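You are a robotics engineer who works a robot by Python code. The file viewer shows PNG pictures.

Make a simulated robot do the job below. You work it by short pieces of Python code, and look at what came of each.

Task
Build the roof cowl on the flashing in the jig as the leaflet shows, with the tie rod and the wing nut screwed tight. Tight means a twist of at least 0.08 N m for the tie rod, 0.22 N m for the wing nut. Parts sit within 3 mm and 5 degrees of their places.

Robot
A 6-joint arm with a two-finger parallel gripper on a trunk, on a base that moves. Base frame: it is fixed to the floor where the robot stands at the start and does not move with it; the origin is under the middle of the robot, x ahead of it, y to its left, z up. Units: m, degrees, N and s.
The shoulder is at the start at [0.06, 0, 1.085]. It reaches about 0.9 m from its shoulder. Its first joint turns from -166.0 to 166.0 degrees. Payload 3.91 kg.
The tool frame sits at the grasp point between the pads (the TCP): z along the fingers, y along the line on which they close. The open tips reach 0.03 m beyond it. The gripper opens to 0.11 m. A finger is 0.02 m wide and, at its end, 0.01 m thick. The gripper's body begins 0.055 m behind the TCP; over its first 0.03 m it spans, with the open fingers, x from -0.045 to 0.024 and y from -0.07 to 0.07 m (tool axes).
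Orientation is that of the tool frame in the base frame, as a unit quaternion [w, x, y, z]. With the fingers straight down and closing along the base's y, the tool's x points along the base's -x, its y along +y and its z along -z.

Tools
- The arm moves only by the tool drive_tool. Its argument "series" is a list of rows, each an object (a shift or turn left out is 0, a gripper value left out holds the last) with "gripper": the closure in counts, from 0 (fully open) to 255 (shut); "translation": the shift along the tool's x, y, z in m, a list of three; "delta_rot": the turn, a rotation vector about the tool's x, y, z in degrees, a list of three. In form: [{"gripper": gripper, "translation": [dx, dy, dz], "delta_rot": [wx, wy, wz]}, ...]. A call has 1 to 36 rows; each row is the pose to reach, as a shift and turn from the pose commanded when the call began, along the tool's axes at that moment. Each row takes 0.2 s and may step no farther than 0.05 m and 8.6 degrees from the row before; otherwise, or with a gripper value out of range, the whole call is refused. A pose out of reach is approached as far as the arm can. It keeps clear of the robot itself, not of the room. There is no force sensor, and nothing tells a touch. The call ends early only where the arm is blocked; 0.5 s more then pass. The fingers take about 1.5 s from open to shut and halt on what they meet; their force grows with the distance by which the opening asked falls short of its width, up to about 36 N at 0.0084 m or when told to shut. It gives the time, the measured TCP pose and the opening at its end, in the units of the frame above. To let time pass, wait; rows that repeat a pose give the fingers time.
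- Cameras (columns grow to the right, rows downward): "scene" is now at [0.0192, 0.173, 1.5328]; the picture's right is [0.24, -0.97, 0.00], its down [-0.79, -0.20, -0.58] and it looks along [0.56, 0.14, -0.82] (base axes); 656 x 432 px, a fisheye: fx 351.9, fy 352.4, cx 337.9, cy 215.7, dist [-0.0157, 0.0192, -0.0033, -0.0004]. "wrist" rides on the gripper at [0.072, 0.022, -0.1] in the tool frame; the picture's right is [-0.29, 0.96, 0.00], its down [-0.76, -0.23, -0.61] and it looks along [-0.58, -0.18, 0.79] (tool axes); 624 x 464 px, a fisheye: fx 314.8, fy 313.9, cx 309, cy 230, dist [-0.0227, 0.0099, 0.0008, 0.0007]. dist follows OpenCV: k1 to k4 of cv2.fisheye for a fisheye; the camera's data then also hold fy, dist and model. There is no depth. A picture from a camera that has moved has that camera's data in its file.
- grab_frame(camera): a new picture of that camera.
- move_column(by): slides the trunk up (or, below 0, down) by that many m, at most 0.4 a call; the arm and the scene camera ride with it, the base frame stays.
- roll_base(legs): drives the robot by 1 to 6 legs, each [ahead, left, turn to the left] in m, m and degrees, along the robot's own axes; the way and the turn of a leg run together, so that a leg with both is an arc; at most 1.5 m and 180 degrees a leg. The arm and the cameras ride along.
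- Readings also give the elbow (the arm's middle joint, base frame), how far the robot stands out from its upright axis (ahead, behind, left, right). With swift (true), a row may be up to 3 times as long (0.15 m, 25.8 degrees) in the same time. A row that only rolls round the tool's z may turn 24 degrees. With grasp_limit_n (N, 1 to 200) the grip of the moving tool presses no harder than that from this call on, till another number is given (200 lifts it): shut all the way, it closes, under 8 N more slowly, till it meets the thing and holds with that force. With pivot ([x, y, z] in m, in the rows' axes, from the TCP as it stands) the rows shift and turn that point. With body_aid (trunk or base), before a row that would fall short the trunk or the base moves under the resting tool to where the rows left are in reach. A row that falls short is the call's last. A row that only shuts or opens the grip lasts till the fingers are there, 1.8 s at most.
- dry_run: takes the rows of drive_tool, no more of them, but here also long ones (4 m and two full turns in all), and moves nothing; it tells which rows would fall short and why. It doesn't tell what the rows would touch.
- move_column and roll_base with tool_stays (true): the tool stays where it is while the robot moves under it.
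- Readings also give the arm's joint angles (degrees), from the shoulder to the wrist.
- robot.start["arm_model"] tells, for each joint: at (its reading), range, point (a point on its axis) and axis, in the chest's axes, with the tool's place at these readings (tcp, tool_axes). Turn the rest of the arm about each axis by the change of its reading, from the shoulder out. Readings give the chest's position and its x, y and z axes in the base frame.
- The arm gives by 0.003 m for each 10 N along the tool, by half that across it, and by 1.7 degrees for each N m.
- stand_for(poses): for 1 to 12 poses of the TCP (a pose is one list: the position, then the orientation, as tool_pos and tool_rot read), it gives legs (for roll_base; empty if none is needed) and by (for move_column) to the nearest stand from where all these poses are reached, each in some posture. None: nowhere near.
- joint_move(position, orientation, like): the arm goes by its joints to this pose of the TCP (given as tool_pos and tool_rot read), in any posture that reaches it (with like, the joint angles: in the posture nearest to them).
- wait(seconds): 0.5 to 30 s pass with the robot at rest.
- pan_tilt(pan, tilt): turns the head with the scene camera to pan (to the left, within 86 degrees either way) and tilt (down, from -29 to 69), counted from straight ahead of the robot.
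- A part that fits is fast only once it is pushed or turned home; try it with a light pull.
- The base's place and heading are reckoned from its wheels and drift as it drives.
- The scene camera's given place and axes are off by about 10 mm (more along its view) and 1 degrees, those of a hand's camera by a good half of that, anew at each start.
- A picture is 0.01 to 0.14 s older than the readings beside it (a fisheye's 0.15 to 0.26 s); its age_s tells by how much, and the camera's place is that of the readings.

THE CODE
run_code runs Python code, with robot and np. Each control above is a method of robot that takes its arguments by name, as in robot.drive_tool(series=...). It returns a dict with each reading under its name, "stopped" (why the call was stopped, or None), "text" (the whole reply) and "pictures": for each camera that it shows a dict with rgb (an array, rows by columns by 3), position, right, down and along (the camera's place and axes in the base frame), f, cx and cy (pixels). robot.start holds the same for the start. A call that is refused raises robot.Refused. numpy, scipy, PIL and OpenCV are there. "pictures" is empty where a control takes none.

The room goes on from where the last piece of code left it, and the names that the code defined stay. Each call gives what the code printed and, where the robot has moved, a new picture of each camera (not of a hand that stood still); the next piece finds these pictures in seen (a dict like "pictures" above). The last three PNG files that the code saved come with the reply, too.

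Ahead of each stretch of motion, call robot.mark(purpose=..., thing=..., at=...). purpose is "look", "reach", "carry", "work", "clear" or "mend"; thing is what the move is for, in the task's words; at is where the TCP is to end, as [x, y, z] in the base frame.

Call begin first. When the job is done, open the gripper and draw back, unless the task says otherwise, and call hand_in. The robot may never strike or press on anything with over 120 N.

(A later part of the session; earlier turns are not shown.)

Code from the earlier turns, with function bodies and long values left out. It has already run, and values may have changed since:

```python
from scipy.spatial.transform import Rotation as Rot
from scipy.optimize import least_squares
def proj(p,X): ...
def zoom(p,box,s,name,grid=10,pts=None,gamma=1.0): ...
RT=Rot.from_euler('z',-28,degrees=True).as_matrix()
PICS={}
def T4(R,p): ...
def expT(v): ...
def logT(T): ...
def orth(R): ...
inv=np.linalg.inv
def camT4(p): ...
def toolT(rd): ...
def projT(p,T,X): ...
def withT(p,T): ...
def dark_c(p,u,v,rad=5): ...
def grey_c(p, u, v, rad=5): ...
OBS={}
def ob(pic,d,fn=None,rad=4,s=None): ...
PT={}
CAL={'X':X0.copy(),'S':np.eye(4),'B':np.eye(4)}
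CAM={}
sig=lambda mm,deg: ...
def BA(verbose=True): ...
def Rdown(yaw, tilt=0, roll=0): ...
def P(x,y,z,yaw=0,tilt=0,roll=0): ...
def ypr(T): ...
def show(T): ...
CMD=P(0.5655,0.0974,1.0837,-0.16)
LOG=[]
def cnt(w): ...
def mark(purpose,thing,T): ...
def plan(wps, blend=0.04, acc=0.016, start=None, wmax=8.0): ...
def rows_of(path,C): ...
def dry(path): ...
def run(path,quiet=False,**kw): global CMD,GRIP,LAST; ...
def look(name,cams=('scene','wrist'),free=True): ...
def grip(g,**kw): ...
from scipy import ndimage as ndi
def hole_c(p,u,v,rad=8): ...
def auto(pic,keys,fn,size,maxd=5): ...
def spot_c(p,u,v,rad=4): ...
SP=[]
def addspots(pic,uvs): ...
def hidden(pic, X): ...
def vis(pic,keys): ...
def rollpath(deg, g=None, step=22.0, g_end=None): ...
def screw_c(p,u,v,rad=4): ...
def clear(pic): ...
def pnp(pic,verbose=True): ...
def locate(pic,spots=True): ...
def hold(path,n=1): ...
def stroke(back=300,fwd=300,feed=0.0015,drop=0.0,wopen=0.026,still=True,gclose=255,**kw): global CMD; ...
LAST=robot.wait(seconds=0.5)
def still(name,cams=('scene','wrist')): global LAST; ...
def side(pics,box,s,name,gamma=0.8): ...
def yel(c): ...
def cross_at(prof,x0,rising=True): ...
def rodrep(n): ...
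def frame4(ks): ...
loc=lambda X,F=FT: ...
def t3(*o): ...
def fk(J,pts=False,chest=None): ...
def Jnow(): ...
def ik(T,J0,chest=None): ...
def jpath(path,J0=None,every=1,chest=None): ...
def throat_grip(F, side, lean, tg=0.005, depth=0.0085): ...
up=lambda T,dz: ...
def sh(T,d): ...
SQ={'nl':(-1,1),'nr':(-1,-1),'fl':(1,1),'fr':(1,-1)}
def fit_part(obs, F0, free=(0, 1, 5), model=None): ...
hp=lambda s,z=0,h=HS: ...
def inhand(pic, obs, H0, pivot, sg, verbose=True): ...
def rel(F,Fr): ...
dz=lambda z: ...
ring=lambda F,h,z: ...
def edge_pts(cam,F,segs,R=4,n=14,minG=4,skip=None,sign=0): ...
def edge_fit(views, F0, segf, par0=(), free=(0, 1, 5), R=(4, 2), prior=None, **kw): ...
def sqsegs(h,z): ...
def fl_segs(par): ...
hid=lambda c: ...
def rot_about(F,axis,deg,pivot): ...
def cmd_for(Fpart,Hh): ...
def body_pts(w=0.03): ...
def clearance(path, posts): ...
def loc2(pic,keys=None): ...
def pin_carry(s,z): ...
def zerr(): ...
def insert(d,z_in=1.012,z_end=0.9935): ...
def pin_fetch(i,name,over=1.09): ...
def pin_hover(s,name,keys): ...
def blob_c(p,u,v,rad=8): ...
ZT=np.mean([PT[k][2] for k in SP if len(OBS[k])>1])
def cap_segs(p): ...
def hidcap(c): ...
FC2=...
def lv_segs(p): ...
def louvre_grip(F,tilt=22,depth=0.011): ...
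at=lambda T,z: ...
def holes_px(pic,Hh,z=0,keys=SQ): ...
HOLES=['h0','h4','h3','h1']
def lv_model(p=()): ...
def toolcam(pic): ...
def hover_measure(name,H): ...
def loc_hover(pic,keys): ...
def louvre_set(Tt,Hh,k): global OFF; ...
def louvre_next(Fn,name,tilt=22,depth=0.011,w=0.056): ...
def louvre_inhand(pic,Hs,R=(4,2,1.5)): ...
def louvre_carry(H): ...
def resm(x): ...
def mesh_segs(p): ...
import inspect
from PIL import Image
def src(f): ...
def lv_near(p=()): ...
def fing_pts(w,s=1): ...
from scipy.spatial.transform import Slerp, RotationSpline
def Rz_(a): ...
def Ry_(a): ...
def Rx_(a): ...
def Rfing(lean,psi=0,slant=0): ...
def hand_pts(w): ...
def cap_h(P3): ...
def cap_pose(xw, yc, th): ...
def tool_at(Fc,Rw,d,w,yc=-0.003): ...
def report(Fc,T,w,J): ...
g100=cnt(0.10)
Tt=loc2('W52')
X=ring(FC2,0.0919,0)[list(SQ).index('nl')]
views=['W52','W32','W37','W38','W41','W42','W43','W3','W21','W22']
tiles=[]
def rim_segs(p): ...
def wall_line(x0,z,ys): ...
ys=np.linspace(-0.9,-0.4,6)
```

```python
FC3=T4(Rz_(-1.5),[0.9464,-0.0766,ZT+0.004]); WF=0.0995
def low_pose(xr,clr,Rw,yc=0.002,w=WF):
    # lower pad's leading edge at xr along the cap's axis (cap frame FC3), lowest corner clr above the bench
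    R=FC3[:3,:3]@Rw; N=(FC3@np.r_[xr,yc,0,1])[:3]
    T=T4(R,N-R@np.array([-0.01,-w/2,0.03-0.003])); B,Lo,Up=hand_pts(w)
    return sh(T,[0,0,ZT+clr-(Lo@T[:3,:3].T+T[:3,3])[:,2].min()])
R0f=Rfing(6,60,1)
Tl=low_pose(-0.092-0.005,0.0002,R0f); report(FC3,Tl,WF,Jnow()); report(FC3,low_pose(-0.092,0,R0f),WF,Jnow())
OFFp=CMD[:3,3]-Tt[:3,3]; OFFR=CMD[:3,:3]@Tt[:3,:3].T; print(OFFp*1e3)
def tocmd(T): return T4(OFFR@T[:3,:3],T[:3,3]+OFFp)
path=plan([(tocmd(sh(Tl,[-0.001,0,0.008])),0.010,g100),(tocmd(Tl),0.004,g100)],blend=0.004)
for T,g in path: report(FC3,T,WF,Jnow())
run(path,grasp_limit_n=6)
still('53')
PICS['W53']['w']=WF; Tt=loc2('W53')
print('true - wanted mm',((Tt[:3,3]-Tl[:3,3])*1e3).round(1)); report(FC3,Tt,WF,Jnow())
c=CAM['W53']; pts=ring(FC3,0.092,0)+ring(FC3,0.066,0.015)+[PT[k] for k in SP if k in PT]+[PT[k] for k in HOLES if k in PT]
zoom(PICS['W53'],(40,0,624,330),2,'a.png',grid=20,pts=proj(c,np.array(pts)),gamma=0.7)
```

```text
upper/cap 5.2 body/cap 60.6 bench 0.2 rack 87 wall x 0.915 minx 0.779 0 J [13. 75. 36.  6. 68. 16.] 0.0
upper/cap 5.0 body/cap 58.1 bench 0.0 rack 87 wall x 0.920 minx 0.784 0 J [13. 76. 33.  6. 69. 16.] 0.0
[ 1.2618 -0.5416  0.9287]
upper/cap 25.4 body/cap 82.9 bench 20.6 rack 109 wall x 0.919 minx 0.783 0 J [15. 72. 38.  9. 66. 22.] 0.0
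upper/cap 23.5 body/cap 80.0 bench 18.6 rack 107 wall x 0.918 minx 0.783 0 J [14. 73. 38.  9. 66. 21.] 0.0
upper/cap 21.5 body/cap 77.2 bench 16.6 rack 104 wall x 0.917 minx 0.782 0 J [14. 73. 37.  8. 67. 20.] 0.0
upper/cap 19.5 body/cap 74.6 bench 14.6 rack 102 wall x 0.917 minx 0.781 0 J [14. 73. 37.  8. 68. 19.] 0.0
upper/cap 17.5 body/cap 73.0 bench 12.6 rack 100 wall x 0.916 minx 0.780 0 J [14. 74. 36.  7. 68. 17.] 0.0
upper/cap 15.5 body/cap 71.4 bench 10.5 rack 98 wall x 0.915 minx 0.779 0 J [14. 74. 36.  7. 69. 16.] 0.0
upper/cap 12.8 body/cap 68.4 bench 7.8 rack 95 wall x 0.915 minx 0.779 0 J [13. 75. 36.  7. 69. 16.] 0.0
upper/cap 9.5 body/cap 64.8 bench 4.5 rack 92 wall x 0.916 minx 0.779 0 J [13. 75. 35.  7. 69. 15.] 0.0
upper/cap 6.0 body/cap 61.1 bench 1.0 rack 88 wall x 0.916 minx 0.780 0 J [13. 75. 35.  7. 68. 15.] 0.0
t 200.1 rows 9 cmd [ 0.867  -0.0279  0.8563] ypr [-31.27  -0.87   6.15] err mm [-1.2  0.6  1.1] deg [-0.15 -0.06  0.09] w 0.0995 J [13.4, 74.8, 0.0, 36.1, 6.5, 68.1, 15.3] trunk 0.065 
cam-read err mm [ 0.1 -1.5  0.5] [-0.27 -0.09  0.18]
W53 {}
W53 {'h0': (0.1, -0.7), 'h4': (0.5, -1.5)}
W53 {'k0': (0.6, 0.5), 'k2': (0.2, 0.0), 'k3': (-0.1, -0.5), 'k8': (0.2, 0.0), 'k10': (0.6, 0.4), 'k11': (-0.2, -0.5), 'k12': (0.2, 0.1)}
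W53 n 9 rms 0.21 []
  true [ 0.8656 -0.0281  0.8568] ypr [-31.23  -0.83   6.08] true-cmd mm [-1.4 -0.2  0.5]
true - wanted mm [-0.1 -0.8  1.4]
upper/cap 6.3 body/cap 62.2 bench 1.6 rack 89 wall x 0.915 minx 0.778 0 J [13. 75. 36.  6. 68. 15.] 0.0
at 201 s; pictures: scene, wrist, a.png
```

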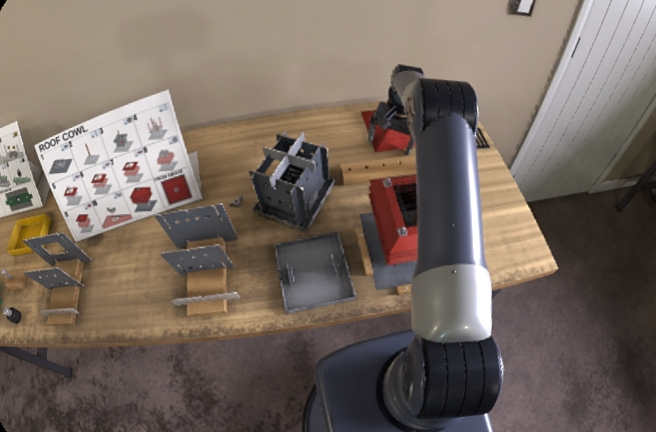

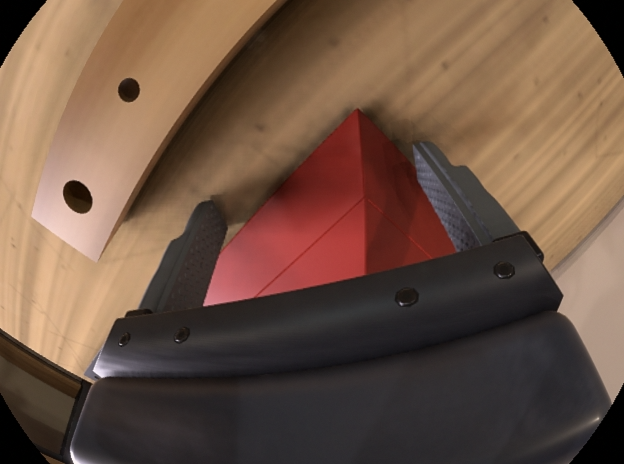

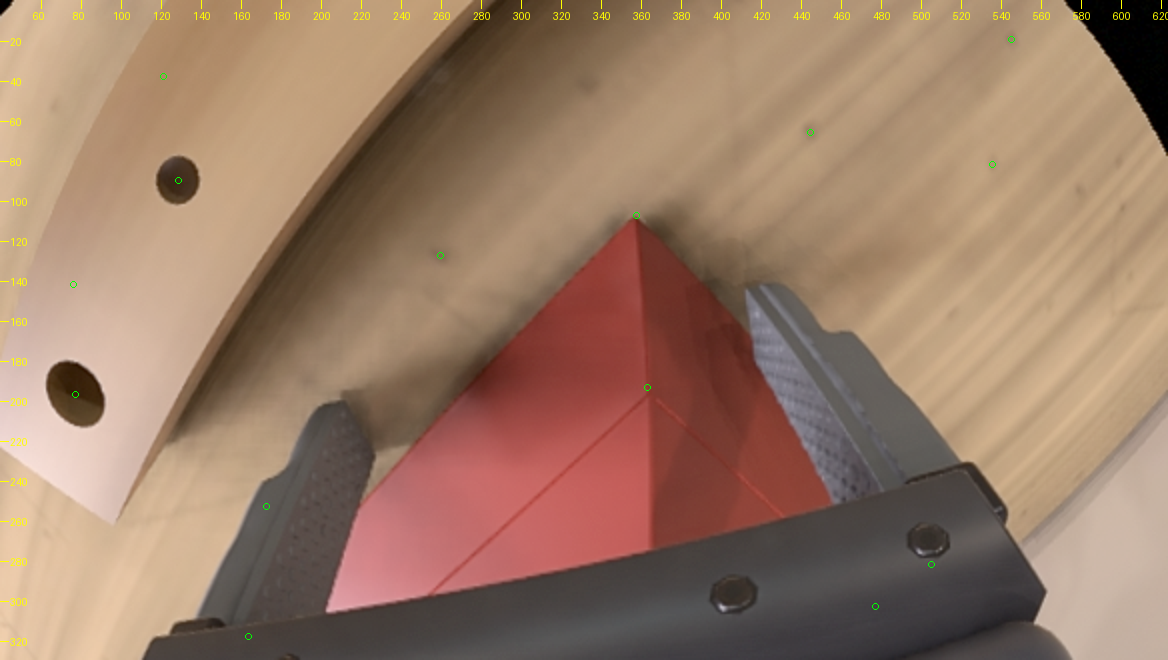

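```python
ax_=FC3[:3,0]
Ta=sh(CMD,ax_*0.003+[0,0.0004,-0.0015]); Tb=sh(Ta,ax_*0.0516)
mark('work','cap',Tb)
run(plan([(Ta,0.002,g100),(Tb,0.009,g100)],blend=0.001,acc=0.004))
still('54')
PICS['W54']['w']=LAST['grip_width']; Tt=loc2('W54')
def rim2(p):
    h=0.092
    return [([-h,h,0],[-h,0.01,0]),([-h,h,0],[-0.02,h,0])]
Fc=sh(FC3,ax_*0.0496); Fc[2,3]=ZT+0.0032
Fc,_,D=edge_fit([(CAM['W54'],hid('W54'))],Fc,rim2,free=(0,1,5),R=(8,4,2))
def contact(Tt,w,d=0.003): return (Tt@np.r_[-0.01,-w/2,0.03-d,1])[:3]
print('contact in cap frame',((inv(Fc)@np.r_[contact(Tt,LAST['grip_width']),1])[:3]*1e3).round(1),'far rim x',round(Fc[0,3]+0.092,4)); report(Fc,Tt,WF,Jnow())
c=CAM['W54']; pts=ring(Fc,0.092,0)+ring(Fc,0.066,0.017)+[PT[k] for k in SP if k in PT]+[PT[k] for k in HOLES if k in PT]
zoom(PICS['W54'],(0,0,624,330),2,'a.png',grid=20,pts=proj(c,np.array(pts)),gamma=0.7)
```

```text
t 203.2 rows 10 cmd [ 0.9216 -0.0289  0.8548] ypr [-31.27  -0.87   6.15] err mm [-2.6  1.4  0.9] deg [-0.28  0.16 -0.13] w 0.0996 J [12.3, 91.1, 0.0, 1.9, 5.8, 86.0, 18.7] trunk 0.065 
cam-read err mm [-2.  -0.1  0.9] [-0.41  0.07 -0.01]
W54 {}
W54 {}
W54 {'k7': (0.9, -0.1)}
W54 n 1 rms 0.05 []
  true [ 0.9188 -0.0283  0.8558] ypr [-31.36  -0.83   5.79] true-cmd mm [-2.8  0.6  1. ]
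edge fit [ 0.9947 -0.0778  0.8221] rpy [ 0.    0.   -1.99] par [] n 22 inl 22 med 0.06
contact in cap frame [-92.2   1.4   1.7] far rim x 1.0867
upper/cap 6.2 body/cap 59.9 bench 0.9 rack 999 wall x 0.968 minx 0.832 0 J [12. 92.  0.  6. 87. 19.] 0.0
at 204 s; pictures: scene, wrist, a.png
```

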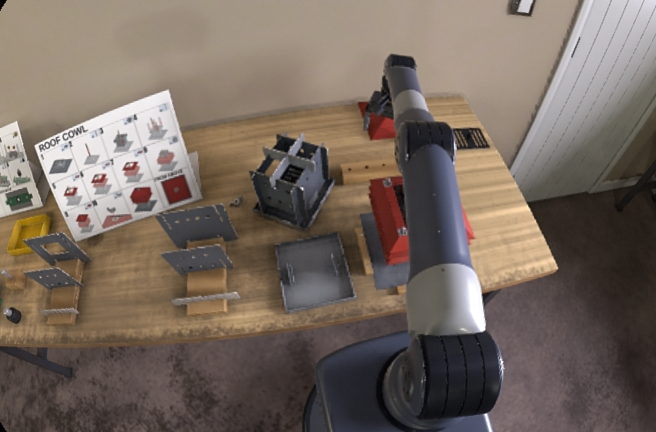

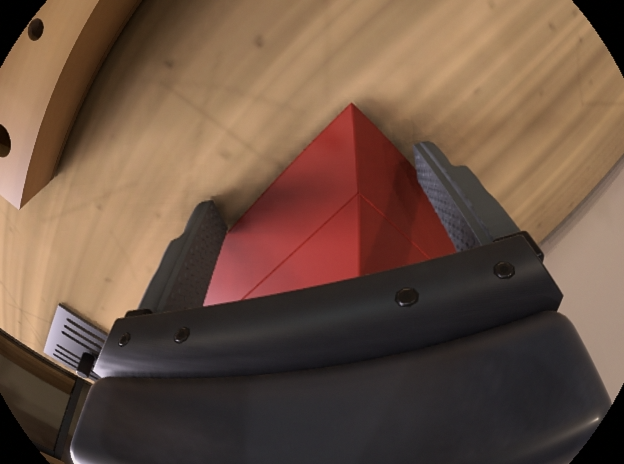

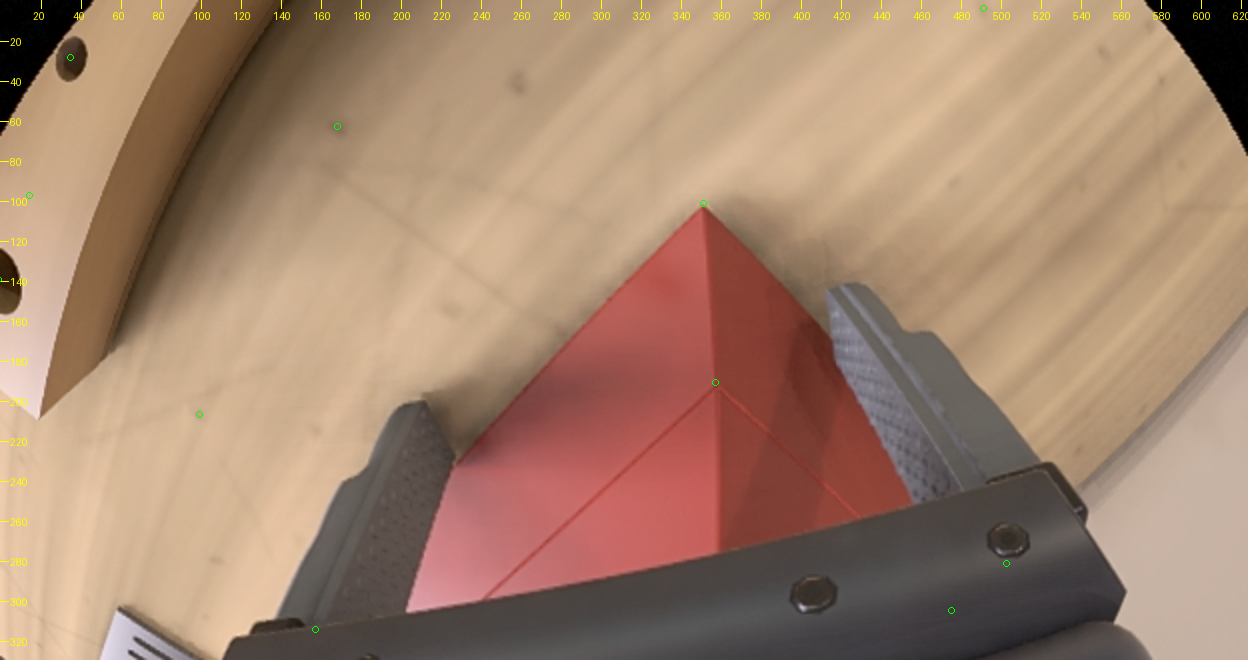

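```python
FC4=Fc.copy()
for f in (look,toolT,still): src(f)
Tr=sh(CMD,-ax_*0.010+[0,0,0.003])
mark('mend','cap',Tr)
run(plan([(Tr,0.006,g100)]))
r=robot.roll_base(legs=[[0.032,0,0]],tool_stays=True); LAST=r
print(r['text'])
print(show(toolT(r)), show(CMD))
```

```text
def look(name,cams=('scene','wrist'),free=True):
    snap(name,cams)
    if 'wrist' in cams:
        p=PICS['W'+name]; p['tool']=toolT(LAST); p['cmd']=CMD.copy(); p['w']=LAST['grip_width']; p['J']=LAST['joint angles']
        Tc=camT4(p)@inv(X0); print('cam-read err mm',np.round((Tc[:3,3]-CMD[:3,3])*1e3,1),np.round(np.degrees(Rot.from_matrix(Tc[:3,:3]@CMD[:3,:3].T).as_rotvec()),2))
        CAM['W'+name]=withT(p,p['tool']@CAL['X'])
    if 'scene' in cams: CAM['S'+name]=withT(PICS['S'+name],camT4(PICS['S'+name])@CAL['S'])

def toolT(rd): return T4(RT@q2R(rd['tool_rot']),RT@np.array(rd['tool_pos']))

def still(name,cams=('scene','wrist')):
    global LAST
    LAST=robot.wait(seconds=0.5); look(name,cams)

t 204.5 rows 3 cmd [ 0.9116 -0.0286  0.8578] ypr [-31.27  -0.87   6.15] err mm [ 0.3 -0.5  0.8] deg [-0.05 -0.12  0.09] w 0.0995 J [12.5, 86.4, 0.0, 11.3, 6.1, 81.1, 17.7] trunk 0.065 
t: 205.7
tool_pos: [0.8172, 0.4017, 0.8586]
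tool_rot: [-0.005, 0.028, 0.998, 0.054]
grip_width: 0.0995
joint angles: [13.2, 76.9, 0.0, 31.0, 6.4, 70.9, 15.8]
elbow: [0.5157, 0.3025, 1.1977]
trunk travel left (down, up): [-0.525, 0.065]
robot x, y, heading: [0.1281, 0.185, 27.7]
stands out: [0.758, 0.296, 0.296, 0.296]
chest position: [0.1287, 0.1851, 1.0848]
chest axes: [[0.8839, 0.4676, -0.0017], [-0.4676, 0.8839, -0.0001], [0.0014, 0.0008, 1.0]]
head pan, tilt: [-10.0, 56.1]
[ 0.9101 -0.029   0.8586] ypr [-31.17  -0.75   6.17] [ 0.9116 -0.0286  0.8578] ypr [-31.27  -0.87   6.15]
at 206 s; pictures: scene, wrist
```

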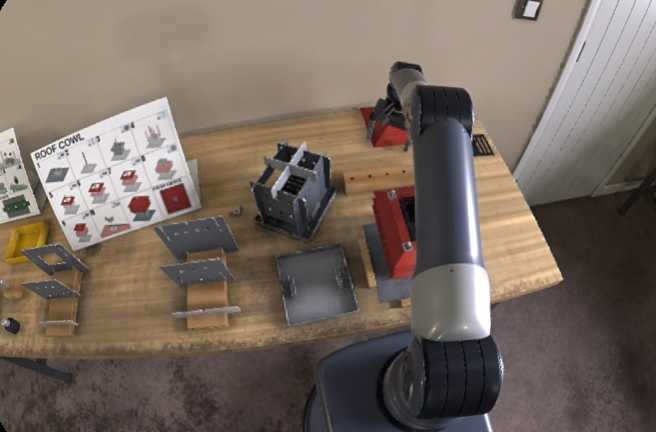

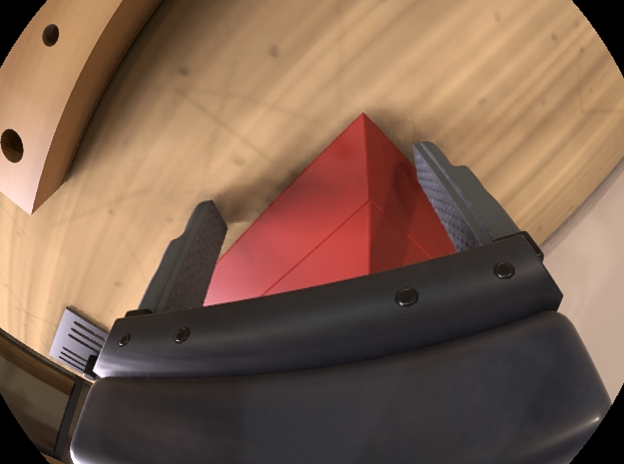

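```python
import cv2
still('55'); PICS['W55']['w']=LAST['grip_width']
def chest_of(r):
    A=np.array(r['chest axes']).T; return T4(orth(RT@A),RT@np.array(r['chest position']))
CHEST=chest_of(LAST); CHEST[:3,:3]=Rz_(np.degrees(np.arctan2(CHEST[1,0],CHEST[0,0]))); CHEST[2,3]=1.085; print(CHEST.round(4))
RES=0.0004
def ortho(cam,x0,y0,nx,ny,z=None):
    gx,gy=np.meshgrid(x0+RES*np.arange(nx),y0+RES*np.arange(ny),indexing='ij')
    uv=proj(cam,np.c_[gx.ravel(),gy.ravel(),np.full(gx.size,ZT if z is None else z)]).astype(np.float32)
    u,v=uv[:,0].reshape(nx,ny),uv[:,1].reshape(nx,ny)
    im=cv2.remap(cam['rgb'].astype(np.float32),u,v,cv2.INTER_CUBIC); ok=(u>6)&(u<618)&(v>6)&(v<458)&(np.hypot(u-309,v-230)<335)
    wood=(im[...,0]>1.12*im[...,2])&(im[...,1]>0.66*im[...,0])&(im.sum(2)>110)
    ok=ndi.binary_erosion(ok&wood&(gx<1.078),iterations=8)
    g=np.log(im.sum(2)+10); g=ndi.gaussian_filter(g,1.5)-ndi.gaussian_filter(g,6)
    return g.astype(np.float32),ok
def grain(pic,refs,T0=None,box=(0.812,-0.2,680,1050),sxy=4.0,iters=(14,4),verbose=True):
    p=PICS[pic]; Tt=p['tool'].copy() if T0 is None else T0.copy(); X=CAL['X']
    R_=[ortho(CAM[r],*box) for r in refs]
    for S in iters:
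        cam=withT(p,Tt@X); g,ok=ortho(cam,*box); Pw=[];Uv=[];Wt=[]; h=22
        for g0,ok0 in R_:
            both=ndi.minimum_filter((ok&ok0).astype(np.uint8),2*h+1,mode='constant')>0
            for i in range(h+S,box[2]-h-S,22):
                for j in range(h+S,box[3]-h-S,22):
                    if not both[i,j]: continue
                    t=g0[i-h:i+h+1,j-h:j+h+1]; m=cv2.matchTemplate(g[i-h-S:i+h+S+1,j-h-S:j+h+S+1],t,cv2.TM_CCOEFF_NORMED)
                    a,b=np.unravel_index(m.argmax(),m.shape)
                    if m[a,b]<0.72 or min(a,b)==0 or max(a,b)==2*S: continue
                    Hs=-np.array([[m[a+1,b]+m[a-1,b]-2*m[a,b],(m[a+1,b+1]+m[a-1,b-1]-m[a+1,b-1]-m[a-1,b+1])/4],[0,m[a,b+1]+m[a,b-1]-2*m[a,b]]]); Hs[1,0]=Hs[0,1]
                    ev,V=np.linalg.eigh(Hs)
                    if ev[0]<=0: continue
                    dd=np.clip(np.linalg.solve(Hs,[(m[a+1,b]-m[a-1,b])/2,(m[a,b+1]-m[a,b-1])/2]),-1,1)
                    Pw.append([box[0]+RES*i,box[1]+RES*j]); Uv.append([box[0]+RES*(i+a-S+dd[0]),box[1]+RES*(j+b-S+dd[1]),ZT]); Wt.append((V*np.sqrt(ev/0.05/(1.05-m[a,b])*0.15)).T)
        Pw=np.array(Pw); Wt=np.array(Wt); D_=(np.array(Uv)-cam['position'])@(Tt@X)[:3,:3]
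        def Tx(x): return T4(Rot.from_rotvec(x[3:]).as_matrix()@Tt[:3,:3],Tt[:3,3]+x[:3])
        def res(x):
            C=Tx(x)@X; d=D_@C[:3,:3].T; q=C[:3,3]+d*((ZT-C[2,3])/d[:,2:]); e=np.einsum('nij,nj->ni',Wt,q[:,:2]-Pw).ravel()/0.0003
            M=p['tool']; e=np.sign(e)*np.sqrt(2*np.log1p(e*e/2))
            return np.r_[e,(Tx(x)[:3,3]-M[:3,3])/[sxy*1e-3,sxy*1e-3,0.0008],Rot.from_matrix(Tx(x)[:3,:3]@M[:3,:3].T).as_rotvec()/np.radians([0.13,0.13,0.4])]
        s=least_squares(res,np.zeros(6),x_scale=1e-3); Tt=Tx(s.x)
    CAM[pic]=withT(p,Tt@X); CAM[pic]['toolBA']=Tt
    if verbose: print(pic,'patches',len(Pw),'med',np.median(abs(s.fun[:-6])).round(2),'true',show(Tt),'true-cmd mm',((Tt[:3,3]-p['cmd'][:3,3])*1e3).round(2))
    return Tt
T54=grain('W54',['W52','W53']); T55=grain('W55',['W52','W53'])
for k,T_ in (('W54',T54),('W55',T55)):
    Fc,_,D=edge_fit([(CAM[k],hid(k))],FC4,rim2,free=(0,1,5),R=(5,3,2))
    print('contact in cap frame',((inv(Fc)@np.r_[contact(T_,WF),1])[:3]*1e3).round(1),'far rim x',round(Fc[0,3]+0.092,4)); report(Fc,T_,WF,Jnow())
```

```text
cam-read err mm [ 0.2 -1.9  1.2] [-0.21  0.01  0.2 ]
[[ 1.      0.0021  0.      0.2001]
 [-0.0021  1.     -0.      0.103 ]
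 [-0.      0.      1.      1.085 ]
 [ 0.      0.      0.      1.    ]]
code102:14: RuntimeWarning: invalid value encountered in log
  g=np.log(im.sum(2)+10); g=ndi.gaussian_filter(g,1.5)-ndi.gaussian_filter(g,6)
W54 patches 263 med 0.3 true [ 0.9183 -0.0281  0.8561] ypr [-31.46  -0.8    5.79] true-cmd mm [-3.3   0.74  1.26]
W55 patches 282 med 0.3 true [ 0.9093 -0.0292  0.8587] ypr [-31.24  -0.76   6.12] true-cmd mm [-2.26 -0.6   0.9 ]
edge fit [ 0.9941 -0.0778  0.8221] rpy [ 0.    0.   -2.09] par [] n 22 inl 22 med 0.06
contact in cap frame [-92.2   1.4   1.9] far rim x 1.0861
upper/cap 6.5 body/cap 60.2 bench 1.1 rack 999 wall x 0.967 minx 0.831 0 J [13. 80. 26.  6. 73. 17.] 0.0
edge fit [ 0.9942 -0.0778  0.8221] rpy [ 0.    0.   -2.05] par [] n 20 inl 17 med 0.08
contact in cap frame [-100.9    0.2    4.3] far rim x 1.0862
upper/cap 8.7 body/cap 65.2 bench 3.5 rack 999 wall x 0.958 minx 0.822 0 J [13. 77. 31.  6. 71. 16.] 0.0
at 206 s; pictures: scene, wrist
```

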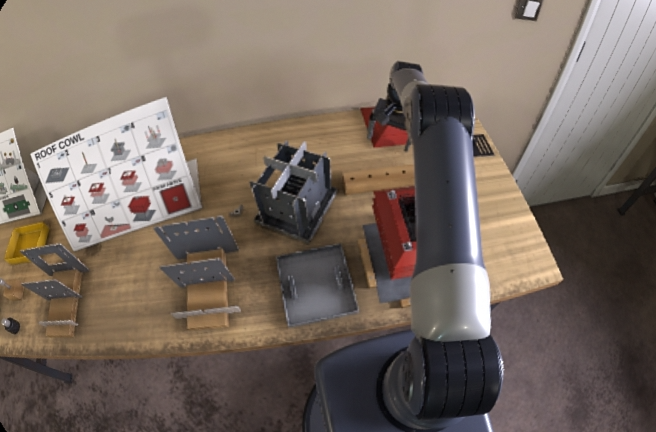

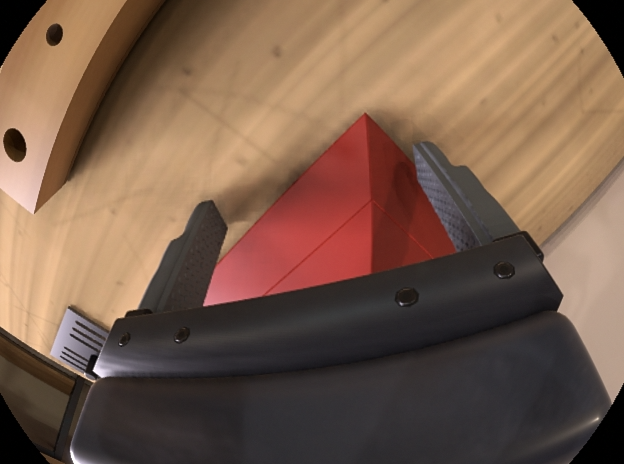

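```python
FC4=Fc.copy()
Ta=sh(CMD,ax_*0.005+[0,0.0008,-0.0036]); Tb=sh(Ta,ax_*(0.0037+0.0085))
mark('work','cap',Tb)
run(plan([(Ta,0.004,g100),(Tb,0.004,g100)],blend=0.001,acc=0.004))
def capcheck(n,guess,refs=('W53','W54','W55')):
    still(n); k='W'+n; T_=grain(k,list(refs))
    Fc,_,D=edge_fit([(CAM[k],hid(k))],guess,rim2,free=(0,1,5),R=(8,4,2))
    print('contact in cap frame',((inv(Fc)@np.r_[contact(T_,LAST['grip_width']),1])[:3]*1e3).round(1),'far rim x',round(Fc[0,3]+0.092,4),'w',LAST['grip_width']); report(Fc,T_,WF,Jnow())
    zoom(PICS[k],(190,180,270,270),10,'a.png',grid=10,gamma=0.7)
    return T_,Fc
import warnings; warnings.filterwarnings('ignore')
T56,FC5=capcheck('56',sh(FC4,ax_*0.008))
```

```text
t 207.7 rows 6 cmd [ 0.9288 -0.0283  0.8542] ypr [-31.27  -0.87   6.15] err mm [-0.8 -1.1  1.5] deg [-0.09  0.05 -0.02] w 0.0997 J [12.8, 81.6, 0.0, 21.7, 6.2, 75.6, 16.9] trunk 0.065 
cam-read err mm [-0.4 -0.6  1.9] [-0.19 -0.11  0.12]
W56 patches 530 med 0.26 true [ 0.9265 -0.0292  0.8565] ypr [-31.29  -0.76   6.07] true-cmd mm [-2.27 -0.87  2.26]
edge fit [ 1.0027 -0.078   0.8221] rpy [ 0.    0.   -1.99] par [] n 21 inl 21 med 0.05
contact in cap frame [-92.2   1.    2.1] far rim x 1.0947 w 0.0991
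upper/cap 6.8 body/cap 60.8 bench 1.3 rack 999 wall x 0.975 minx 0.839 0 J [13. 82. 22.  6. 75. 17.] 0.0
at 208 s; pictures: scene, wrist, a.png
```

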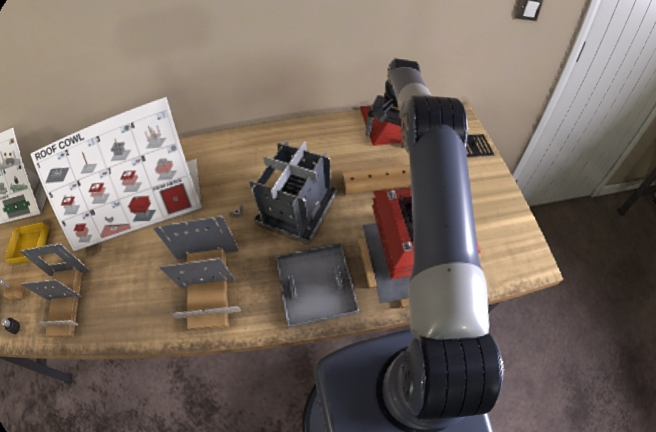

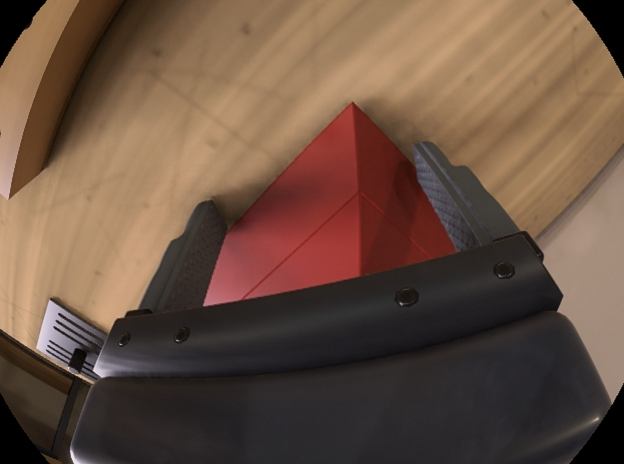

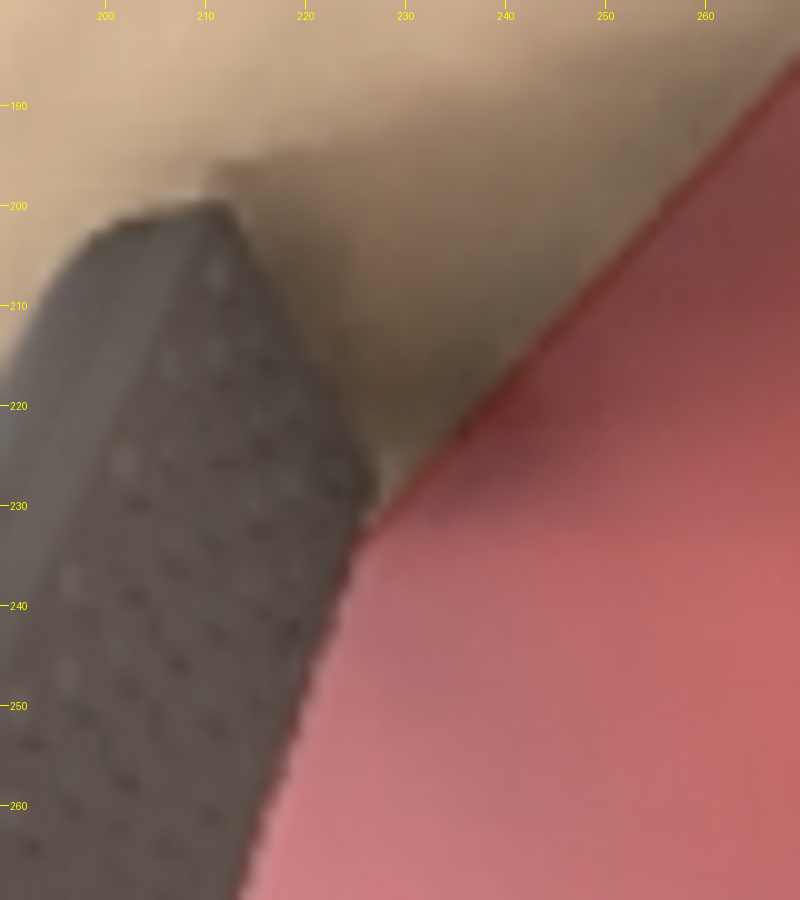

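```python
Tb=sh(CMD,ax_*0.0045+[0,0,0.0005])
run(plan([(Tb,0.003,g100)],acc=0.004))
T57,FC6=capcheck('57',sh(FC5,ax_*0.004),refs=('W54','W55','W56'))
zoom(PICS['S57'],(340,90,440,160),10,'b.png',grid=10,gamma=0.8)
```

```text
t 209.0 rows 3 cmd [ 0.9333 -0.0284  0.8547] ypr [-31.27  -0.87   6.15] err mm [-3.4  0.9  1.9] deg [-0.21  0.53 -0.34] w 0.1001 J [12.7, 82.7, 0.0, 19.4, 6.0, 77.2, 17.5] trunk 0.065 
cam-read err mm [-2.8 -0.5  2. ] [-0.42  0.53 -0.24]
W57 patches 708 med 0.24 true [ 0.9285 -0.0288  0.8561] ypr [-31.72  -1.23   5.65] true-cmd mm [-4.8  -0.41  1.43]
edge fit [ 1.0037 -0.0778  0.8221] rpy [ 0.    0.   -1.79] par [] n 22 inl 22 med 0.05
contact in cap frame [-92.2   1.1   2. ] far rim x 1.0957 w 0.1002
upper/cap 6.0 body/cap 59.5 bench 1.3 rack 999 wall x 0.978 minx 0.843 0 J [13. 83. 20.  6. 77. 18.] 0.0
at 210 s; pictures: scene, wrist, a.png, b.png
```

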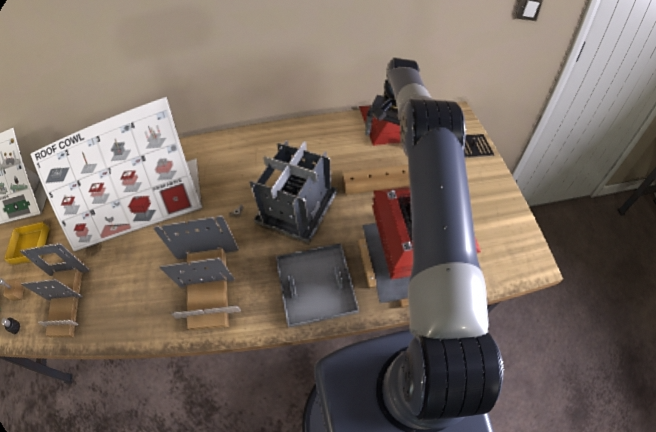

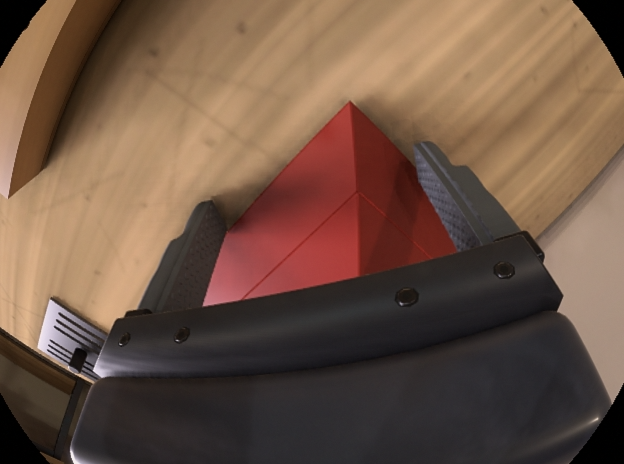

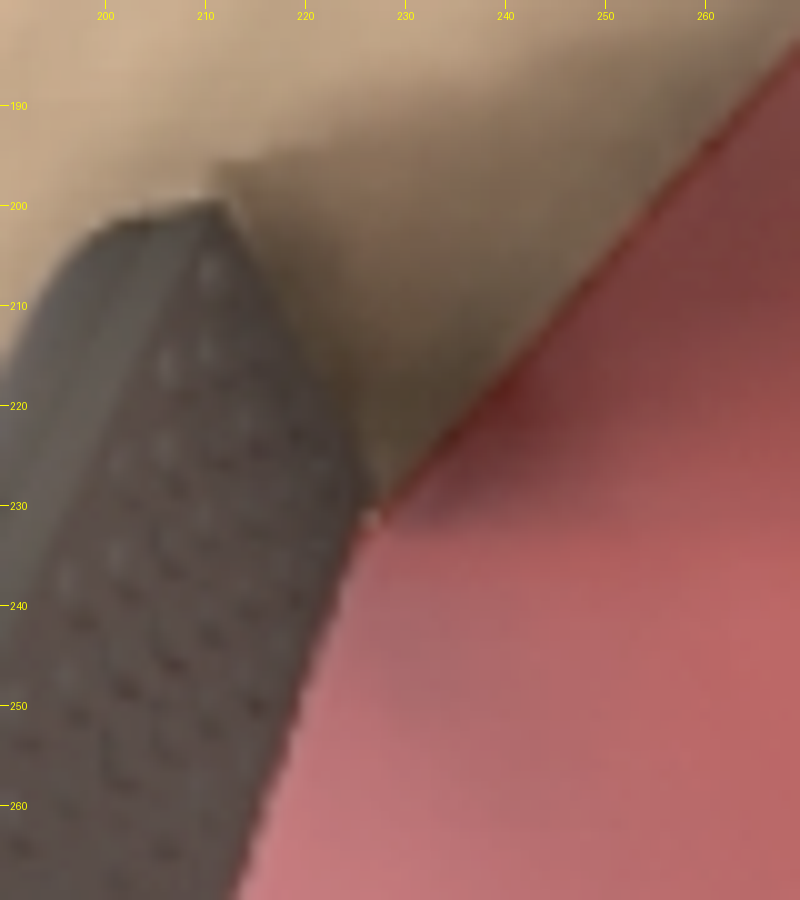

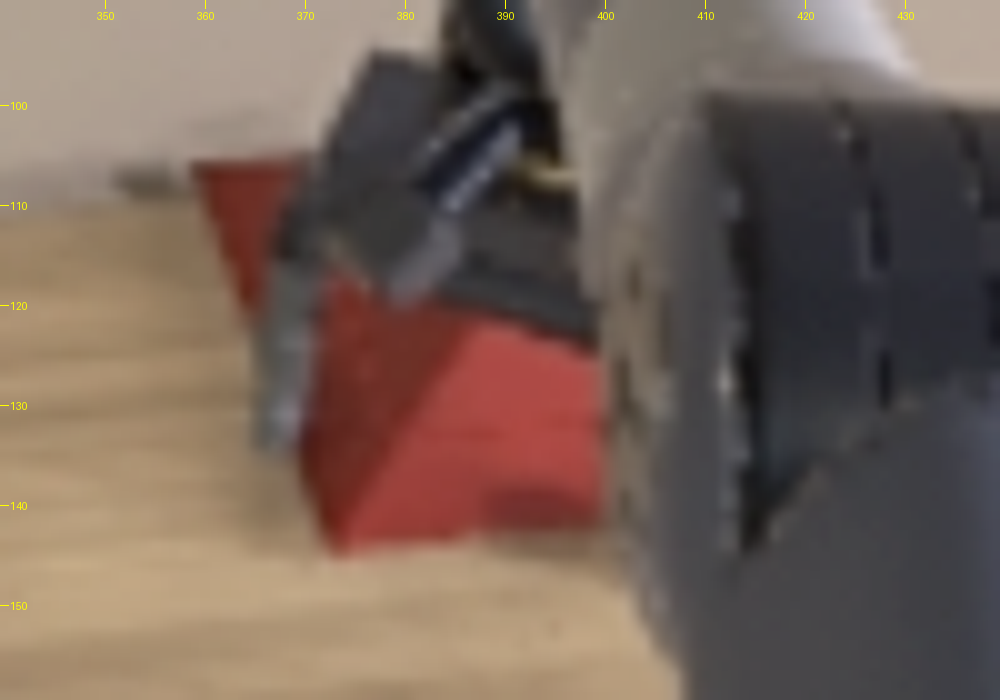

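```python
YAWB=-1.6; axw=Rz_(YAWB)[:,0]; Lc=0.184; XW=1.0957
def cpt(w,d): return np.array([-0.01,-w/2,0.03-d])
N0=(CMD@np.r_[cpt(WF,0.002),1])[:3]; F0=N0+Lc*axw
def sink(th): return min(0.026*np.sin(np.radians(th)),0.003+0.011*np.tan(np.radians(th)))
def Npt(th): t=np.radians(th); return F0+Lc*(-np.cos(t)*axw+np.array([0,0,np.sin(t)]))-[0,0,sink(th)]
def cap_pose(th): return T4(Rz_(YAWB),[XW,-0.0778-0.0026,ZT+0.0035-sink(th)])@T4(Ry_(th),[0,0,0])@T4(np.eye(3),[-0.092,0,0])
KT=[0,3,6,9,13,18]; KD=[0.002,0.002,0.0025,0.0035,0.007,0.013]
KR=[CMD[:3,:3]]+[Rz_(YAWB)@Rfing(*a) for a in [(14,54,2),(26,40,6),(38,22,11),(52,4,18),(60,0,20)]]
spl=RotationSpline(KT,Rot.from_matrix(KR))
ths=np.r_[0.25,0.8,1.6,2.6,3.6,4.5,5.4,6.3,7.2,8.1,9,10,11,12.2,13.5,15,16.4,17.5,18]
path=[]; J=Jnow(); Rp=CMD[:3,:3]
for th in ths:
    R=spl(th).as_matrix(); d=np.interp(th,KT,KD); T=T4(R,Npt(th)-R@cpt(WF,d)); path.append((T,g100))
    print(th,round(np.degrees(Rot.from_matrix(Rp.T@R).magnitude()),1),end=' '); Rp=R; J=report(cap_pose(th),sh(T,[-0.005,0,0.0005]),WF,J)
print(dry(path))
```

```text
0.25 0.8 upper/cap 6.9 body/cap 59.6 bench 0.5 rack 999 wall x 0.977 minx 0.841 0 J [13. 82. 21.  7. 76. 17.] 0.0
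0.8 1.7 upper/cap 9.0 body/cap 61.6 bench 1.8 rack 999 wall x 0.977 minx 0.840 0 J [13. 82. 22.  8. 75. 17.] 0.0
1.6 2.4 upper/cap 12.1 body/cap 63.5 bench 3.7 rack 999 wall x 0.977 minx 0.840 0 J [14. 81. 23. 10. 74. 17.] 0.0
2.6 3.4 upper/cap 16.0 body/cap 67.7 bench 6.0 rack 999 wall x 0.977 minx 0.839 0 J [15. 80. 24. 13. 73. 18.] 0.0
3.6 4.6 upper/cap 20.1 body/cap 70.1 bench 8.1 rack 999 wall x 0.980 minx 0.838 0 J [16. 79. 25. 17. 72. 18.] 0.0
4.5 5.1 upper/cap 23.8 body/cap 72.3 bench 9.9 rack 999 wall x 0.984 minx 0.838 0 J [17. 78. 27. 20. 70. 19.] 0.0
5.4 5.8 upper/cap 26.9 body/cap 74.5 bench 11.7 rack 999 wall x 0.989 minx 0.832 0 J [19. 77. 30. 25. 68. 20.] 0.0
6.3 6.0 upper/cap 30.5 body/cap 76.5 bench 13.4 rack 999 wall x 0.992 minx 0.818 0 J [20. 76. 33. 29. 65. 20.] 0.0
7.2 6.1 upper/cap 33.3 body/cap 78.2 bench 15.2 rack 999 wall x 0.995 minx 0.802 0 J [21. 74. 37. 34. 61. 20.] 0.0
8.1 6.0 upper/cap 35.7 body/cap 86.3 bench 17.0 rack 999 wall x 0.997 minx 0.786 0 J [22. 72. 41. 39. 56. 20.] 0.0
9.0 5.8 upper/cap 37.7 body/cap 88.9 bench 18.8 rack 196 wall x 0.997 minx 0.770 0 J [23. 71. 46. 45. 52. 18.] 0.0
10.0 6.0 upper/cap 42.1 body/cap 101.5 bench 20.5 rack 163 wall x 0.996 minx 0.752 0 J [24. 69. 50. 52. 47. 14.] 0.0
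11.0 5.4 upper/cap 49.0 body/cap 128.1 bench 22.4 rack 100 wall x 0.994 minx 0.736 0 J [24. 68. 55. 60. 44.  8.] 0.0
12.2 5.5 upper/cap 56.4 body/cap inf bench 24.9 rack 94 wall x 0.991 minx 0.721 0 J [25. 67. 59. 70. 41.  1.] 0.0
13.5 4.2 upper/cap 62.6 body/cap inf bench 28.0 rack 85 wall x 0.989 minx 0.710 0 J [25. 66. 62. 79. 39. -6.] 0.0
15.0 2.9 upper/cap 67.5 body/cap inf bench 31.4 rack 82 wall x 0.987 minx 0.704 0 J [ 25.  66.  63.  85.  39. -12.] 0.0
16.4 1.9 upper/cap 71.0 body/cap inf bench 34.6 rack 82 wall x 0.987 minx 0.701 0 J [ 25.  66.  64.  89.  39. -15.] 0.0
17.5 1.5 upper/cap 73.7 body/cap inf bench 37.3 rack 81 wall x 0.987 minx 0.699 0 J [ 25.  66.  65.  92.  40. -18.] 0.0
18.0 0.8 upper/cap 75.1 body/cap inf bench 38.5 rack 80 wall x 0.987 minx 0.698 0 J [ 25.  66.  65.  93.  40. -20.] 0.0
every row is in reach
at 210 s; pictures: scene, wrist
```

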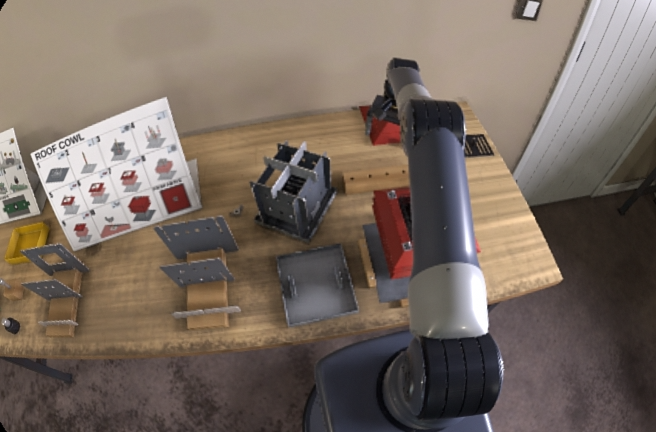

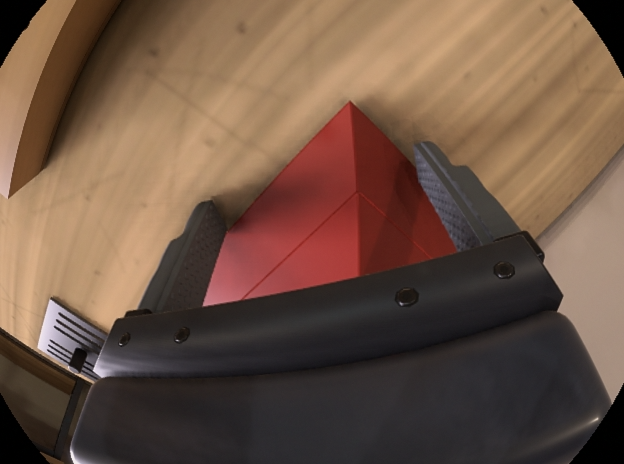

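```python
mark('work','cap',path[-1][0])
run(path)
still('58')
Image.fromarray(PICS['W58']['rgb']).resize((1248,928),Image.LANCZOS).save('w.png')
zoom(PICS['S58'],(320,60,460,180),7,'b.png',grid=10,gamma=0.8)
```

```text
t 213.8 rows 19 cmd [ 0.9344 -0.0699  0.9244] ypr [-74.1   -9.85  61.52] err mm [-1.7 -0.6  1.5] deg [-0.31 -0.08  0.21] w 0.0997 J [25.2, 65.8, 0.0, 64.1, 92.6, 40.0, -18.9] trunk 0.065 
cam-read err mm [-1.4 -1.5  1.2] [-0.51 -0.07  0.17]
at 214 s; pictures: scene, wrist, w.png, b.png
```

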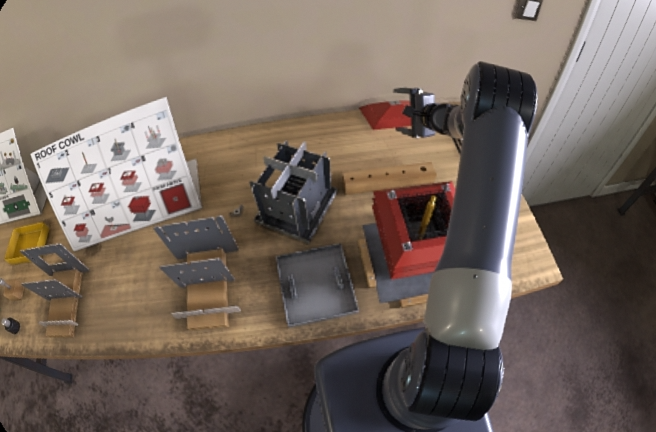

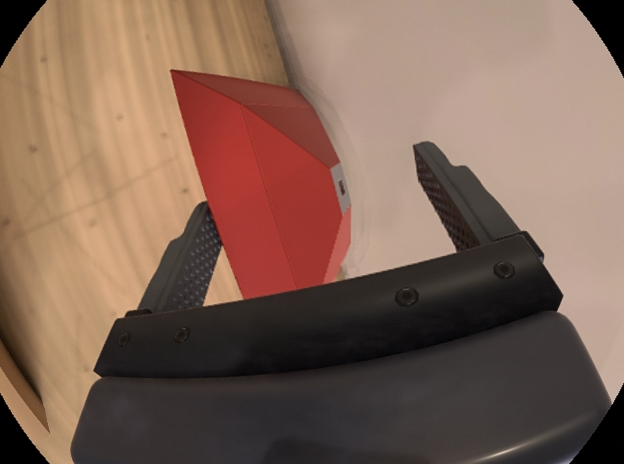

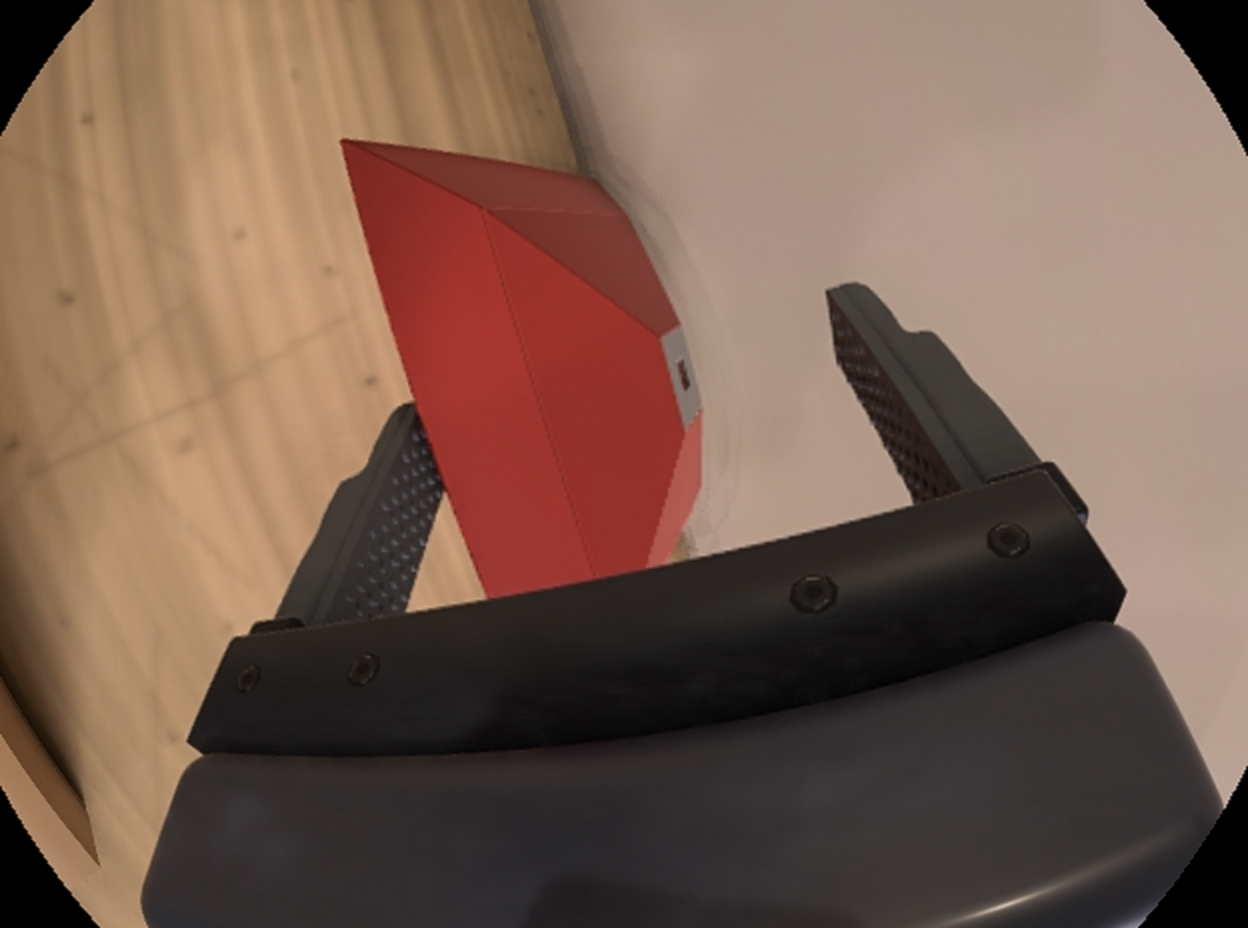

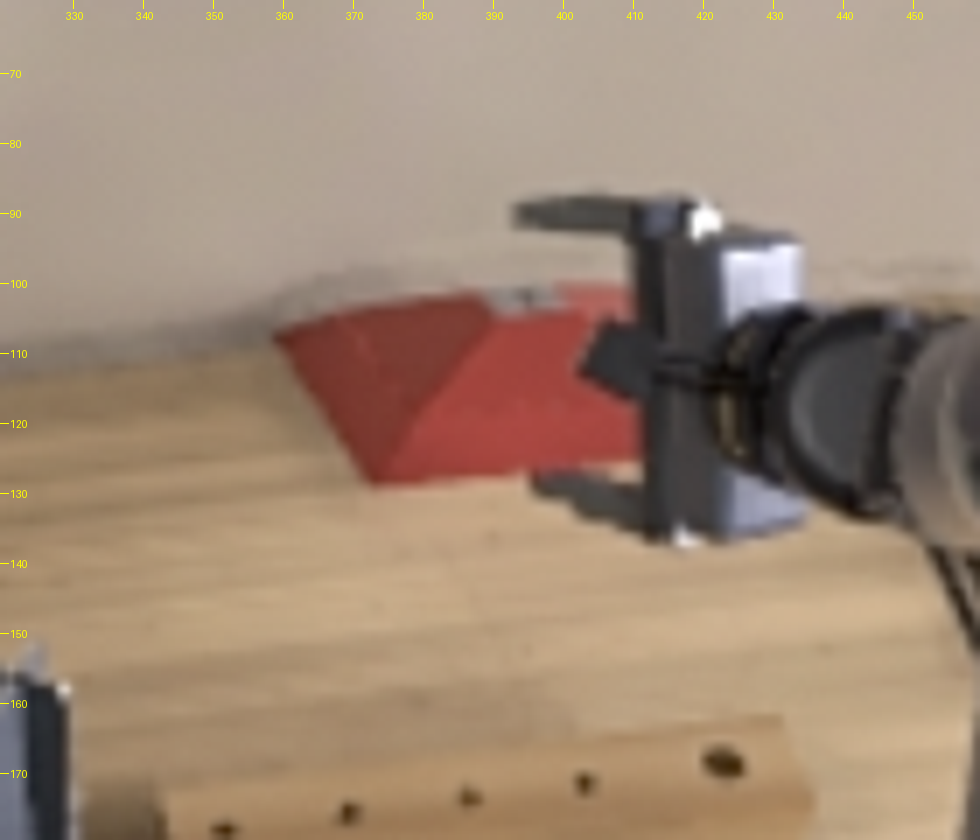

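```python
T58=PICS['W58']['tool']; c=CAM['W58']
def cap3(p=()):
    h=0.092; hs=0.066; zs=0.0175; ht=0.0163; zt=0.0395
    return [([-h,h,0],[-h,-0.04,0]),([-h,h,0],[0.06,h,0]),([-h,h,0],[-hs,hs,zs-0.001]),([-hs,hs,zs],[-ht,ht,zt]),([-hs,hs,zs-0.0007],[-hs,-0.04,zs-0.0007]),([-ht,ht,zt],[-ht,-ht,zt]),([ht,ht,zt],[ht,-ht,zt]),([-ht,ht,zt],[ht,ht,zt])]
obs=[(hp('nl',0,0.092),171.0,69.5),(hp('nl',0.017,0.066),241.5,104.5),(hp('nl',0.0395,0.0163),330.5,168.0),(hp('fl',0.0395,0.0163),340.0,162.0),(hp('nr',0.0395,0.0163),343,214.5),(hp('fr',0.0395,0.0163),351,205.5),(hp('fl',0,0.092),298.5,90),(hp('fl',0.017,0.066),311.5,107.5)]
H0=inv(T58)@cap_pose(18)
H=inhand('W58',obs,H0,[0,0,0],[5,5,5,3,3,3]); Fc=T58@H
Fc,_,D=edge_fit([(c,None)],Fc,cap3,free=(0,1,2,3,4,5),R=(2,1.5),prior=[0.002]*3+[0.02]*3)
H=inv(T58)@Fc
def depth(H,w):
    a,b=(H@np.r_[-0.092,0.05,0,1])[:3],(H@np.r_[-0.092,-0.05,0,1])[:3]
    for x in (-0.01,0.01):
        t=(x-a[0])/(b[0]-a[0]); q=a+t*(b-a); print('pad edge',x,'depth mm %.1f'%((0.03-q[2])*1e3),'above pad mm %.1f'%((q[1]+w/2)*1e3),'along rim mm %.1f'%((0.05-0.1*t)*1e3))
depth(H,0.0997); print('far rim',(Fc@[0.092,0,0,1]).round(4),'model',(cap_pose(18)@[0.092,0,0,1]).round(4))
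pts=np.array([(Fc@np.r_[np.array(a)+t*(np.array(b)-a),1])[:3] for a,b in cap3() for t in np.linspace(0,1,4)])
zoom(PICS['W58'],(150,50,380,310),4,'a.png',grid=20,pts=proj(c,pts),gamma=0.7)
```

```text
in hand d mm [0.4 0.9 4.4] deg [-0.24  0.69  0.07] res [ 0.9 -0.2 -1.1 -0.2 -0.3  0.7  0.3 -0.2  0.   1.6  0.3 -2.3 -1.3 -0.3  1.3  0.8]
edge fit [ 1.009  -0.0767  0.8487] rpy [-0.13 18.34 -1.5 ] par [] n 101 inl 94 med 0.12
pad edge -0.01 depth mm 18.1 above pad mm 2.6 along rim mm -1.4
pad edge 0.01 depth mm 10.9 above pad mm 2.7 along rim mm 19.8
far rim [ 1.0963 -0.079   0.8197  1.    ] model [ 1.0957 -0.0804  0.8158  1.    ]
at 214 s; pictures: a.png
```

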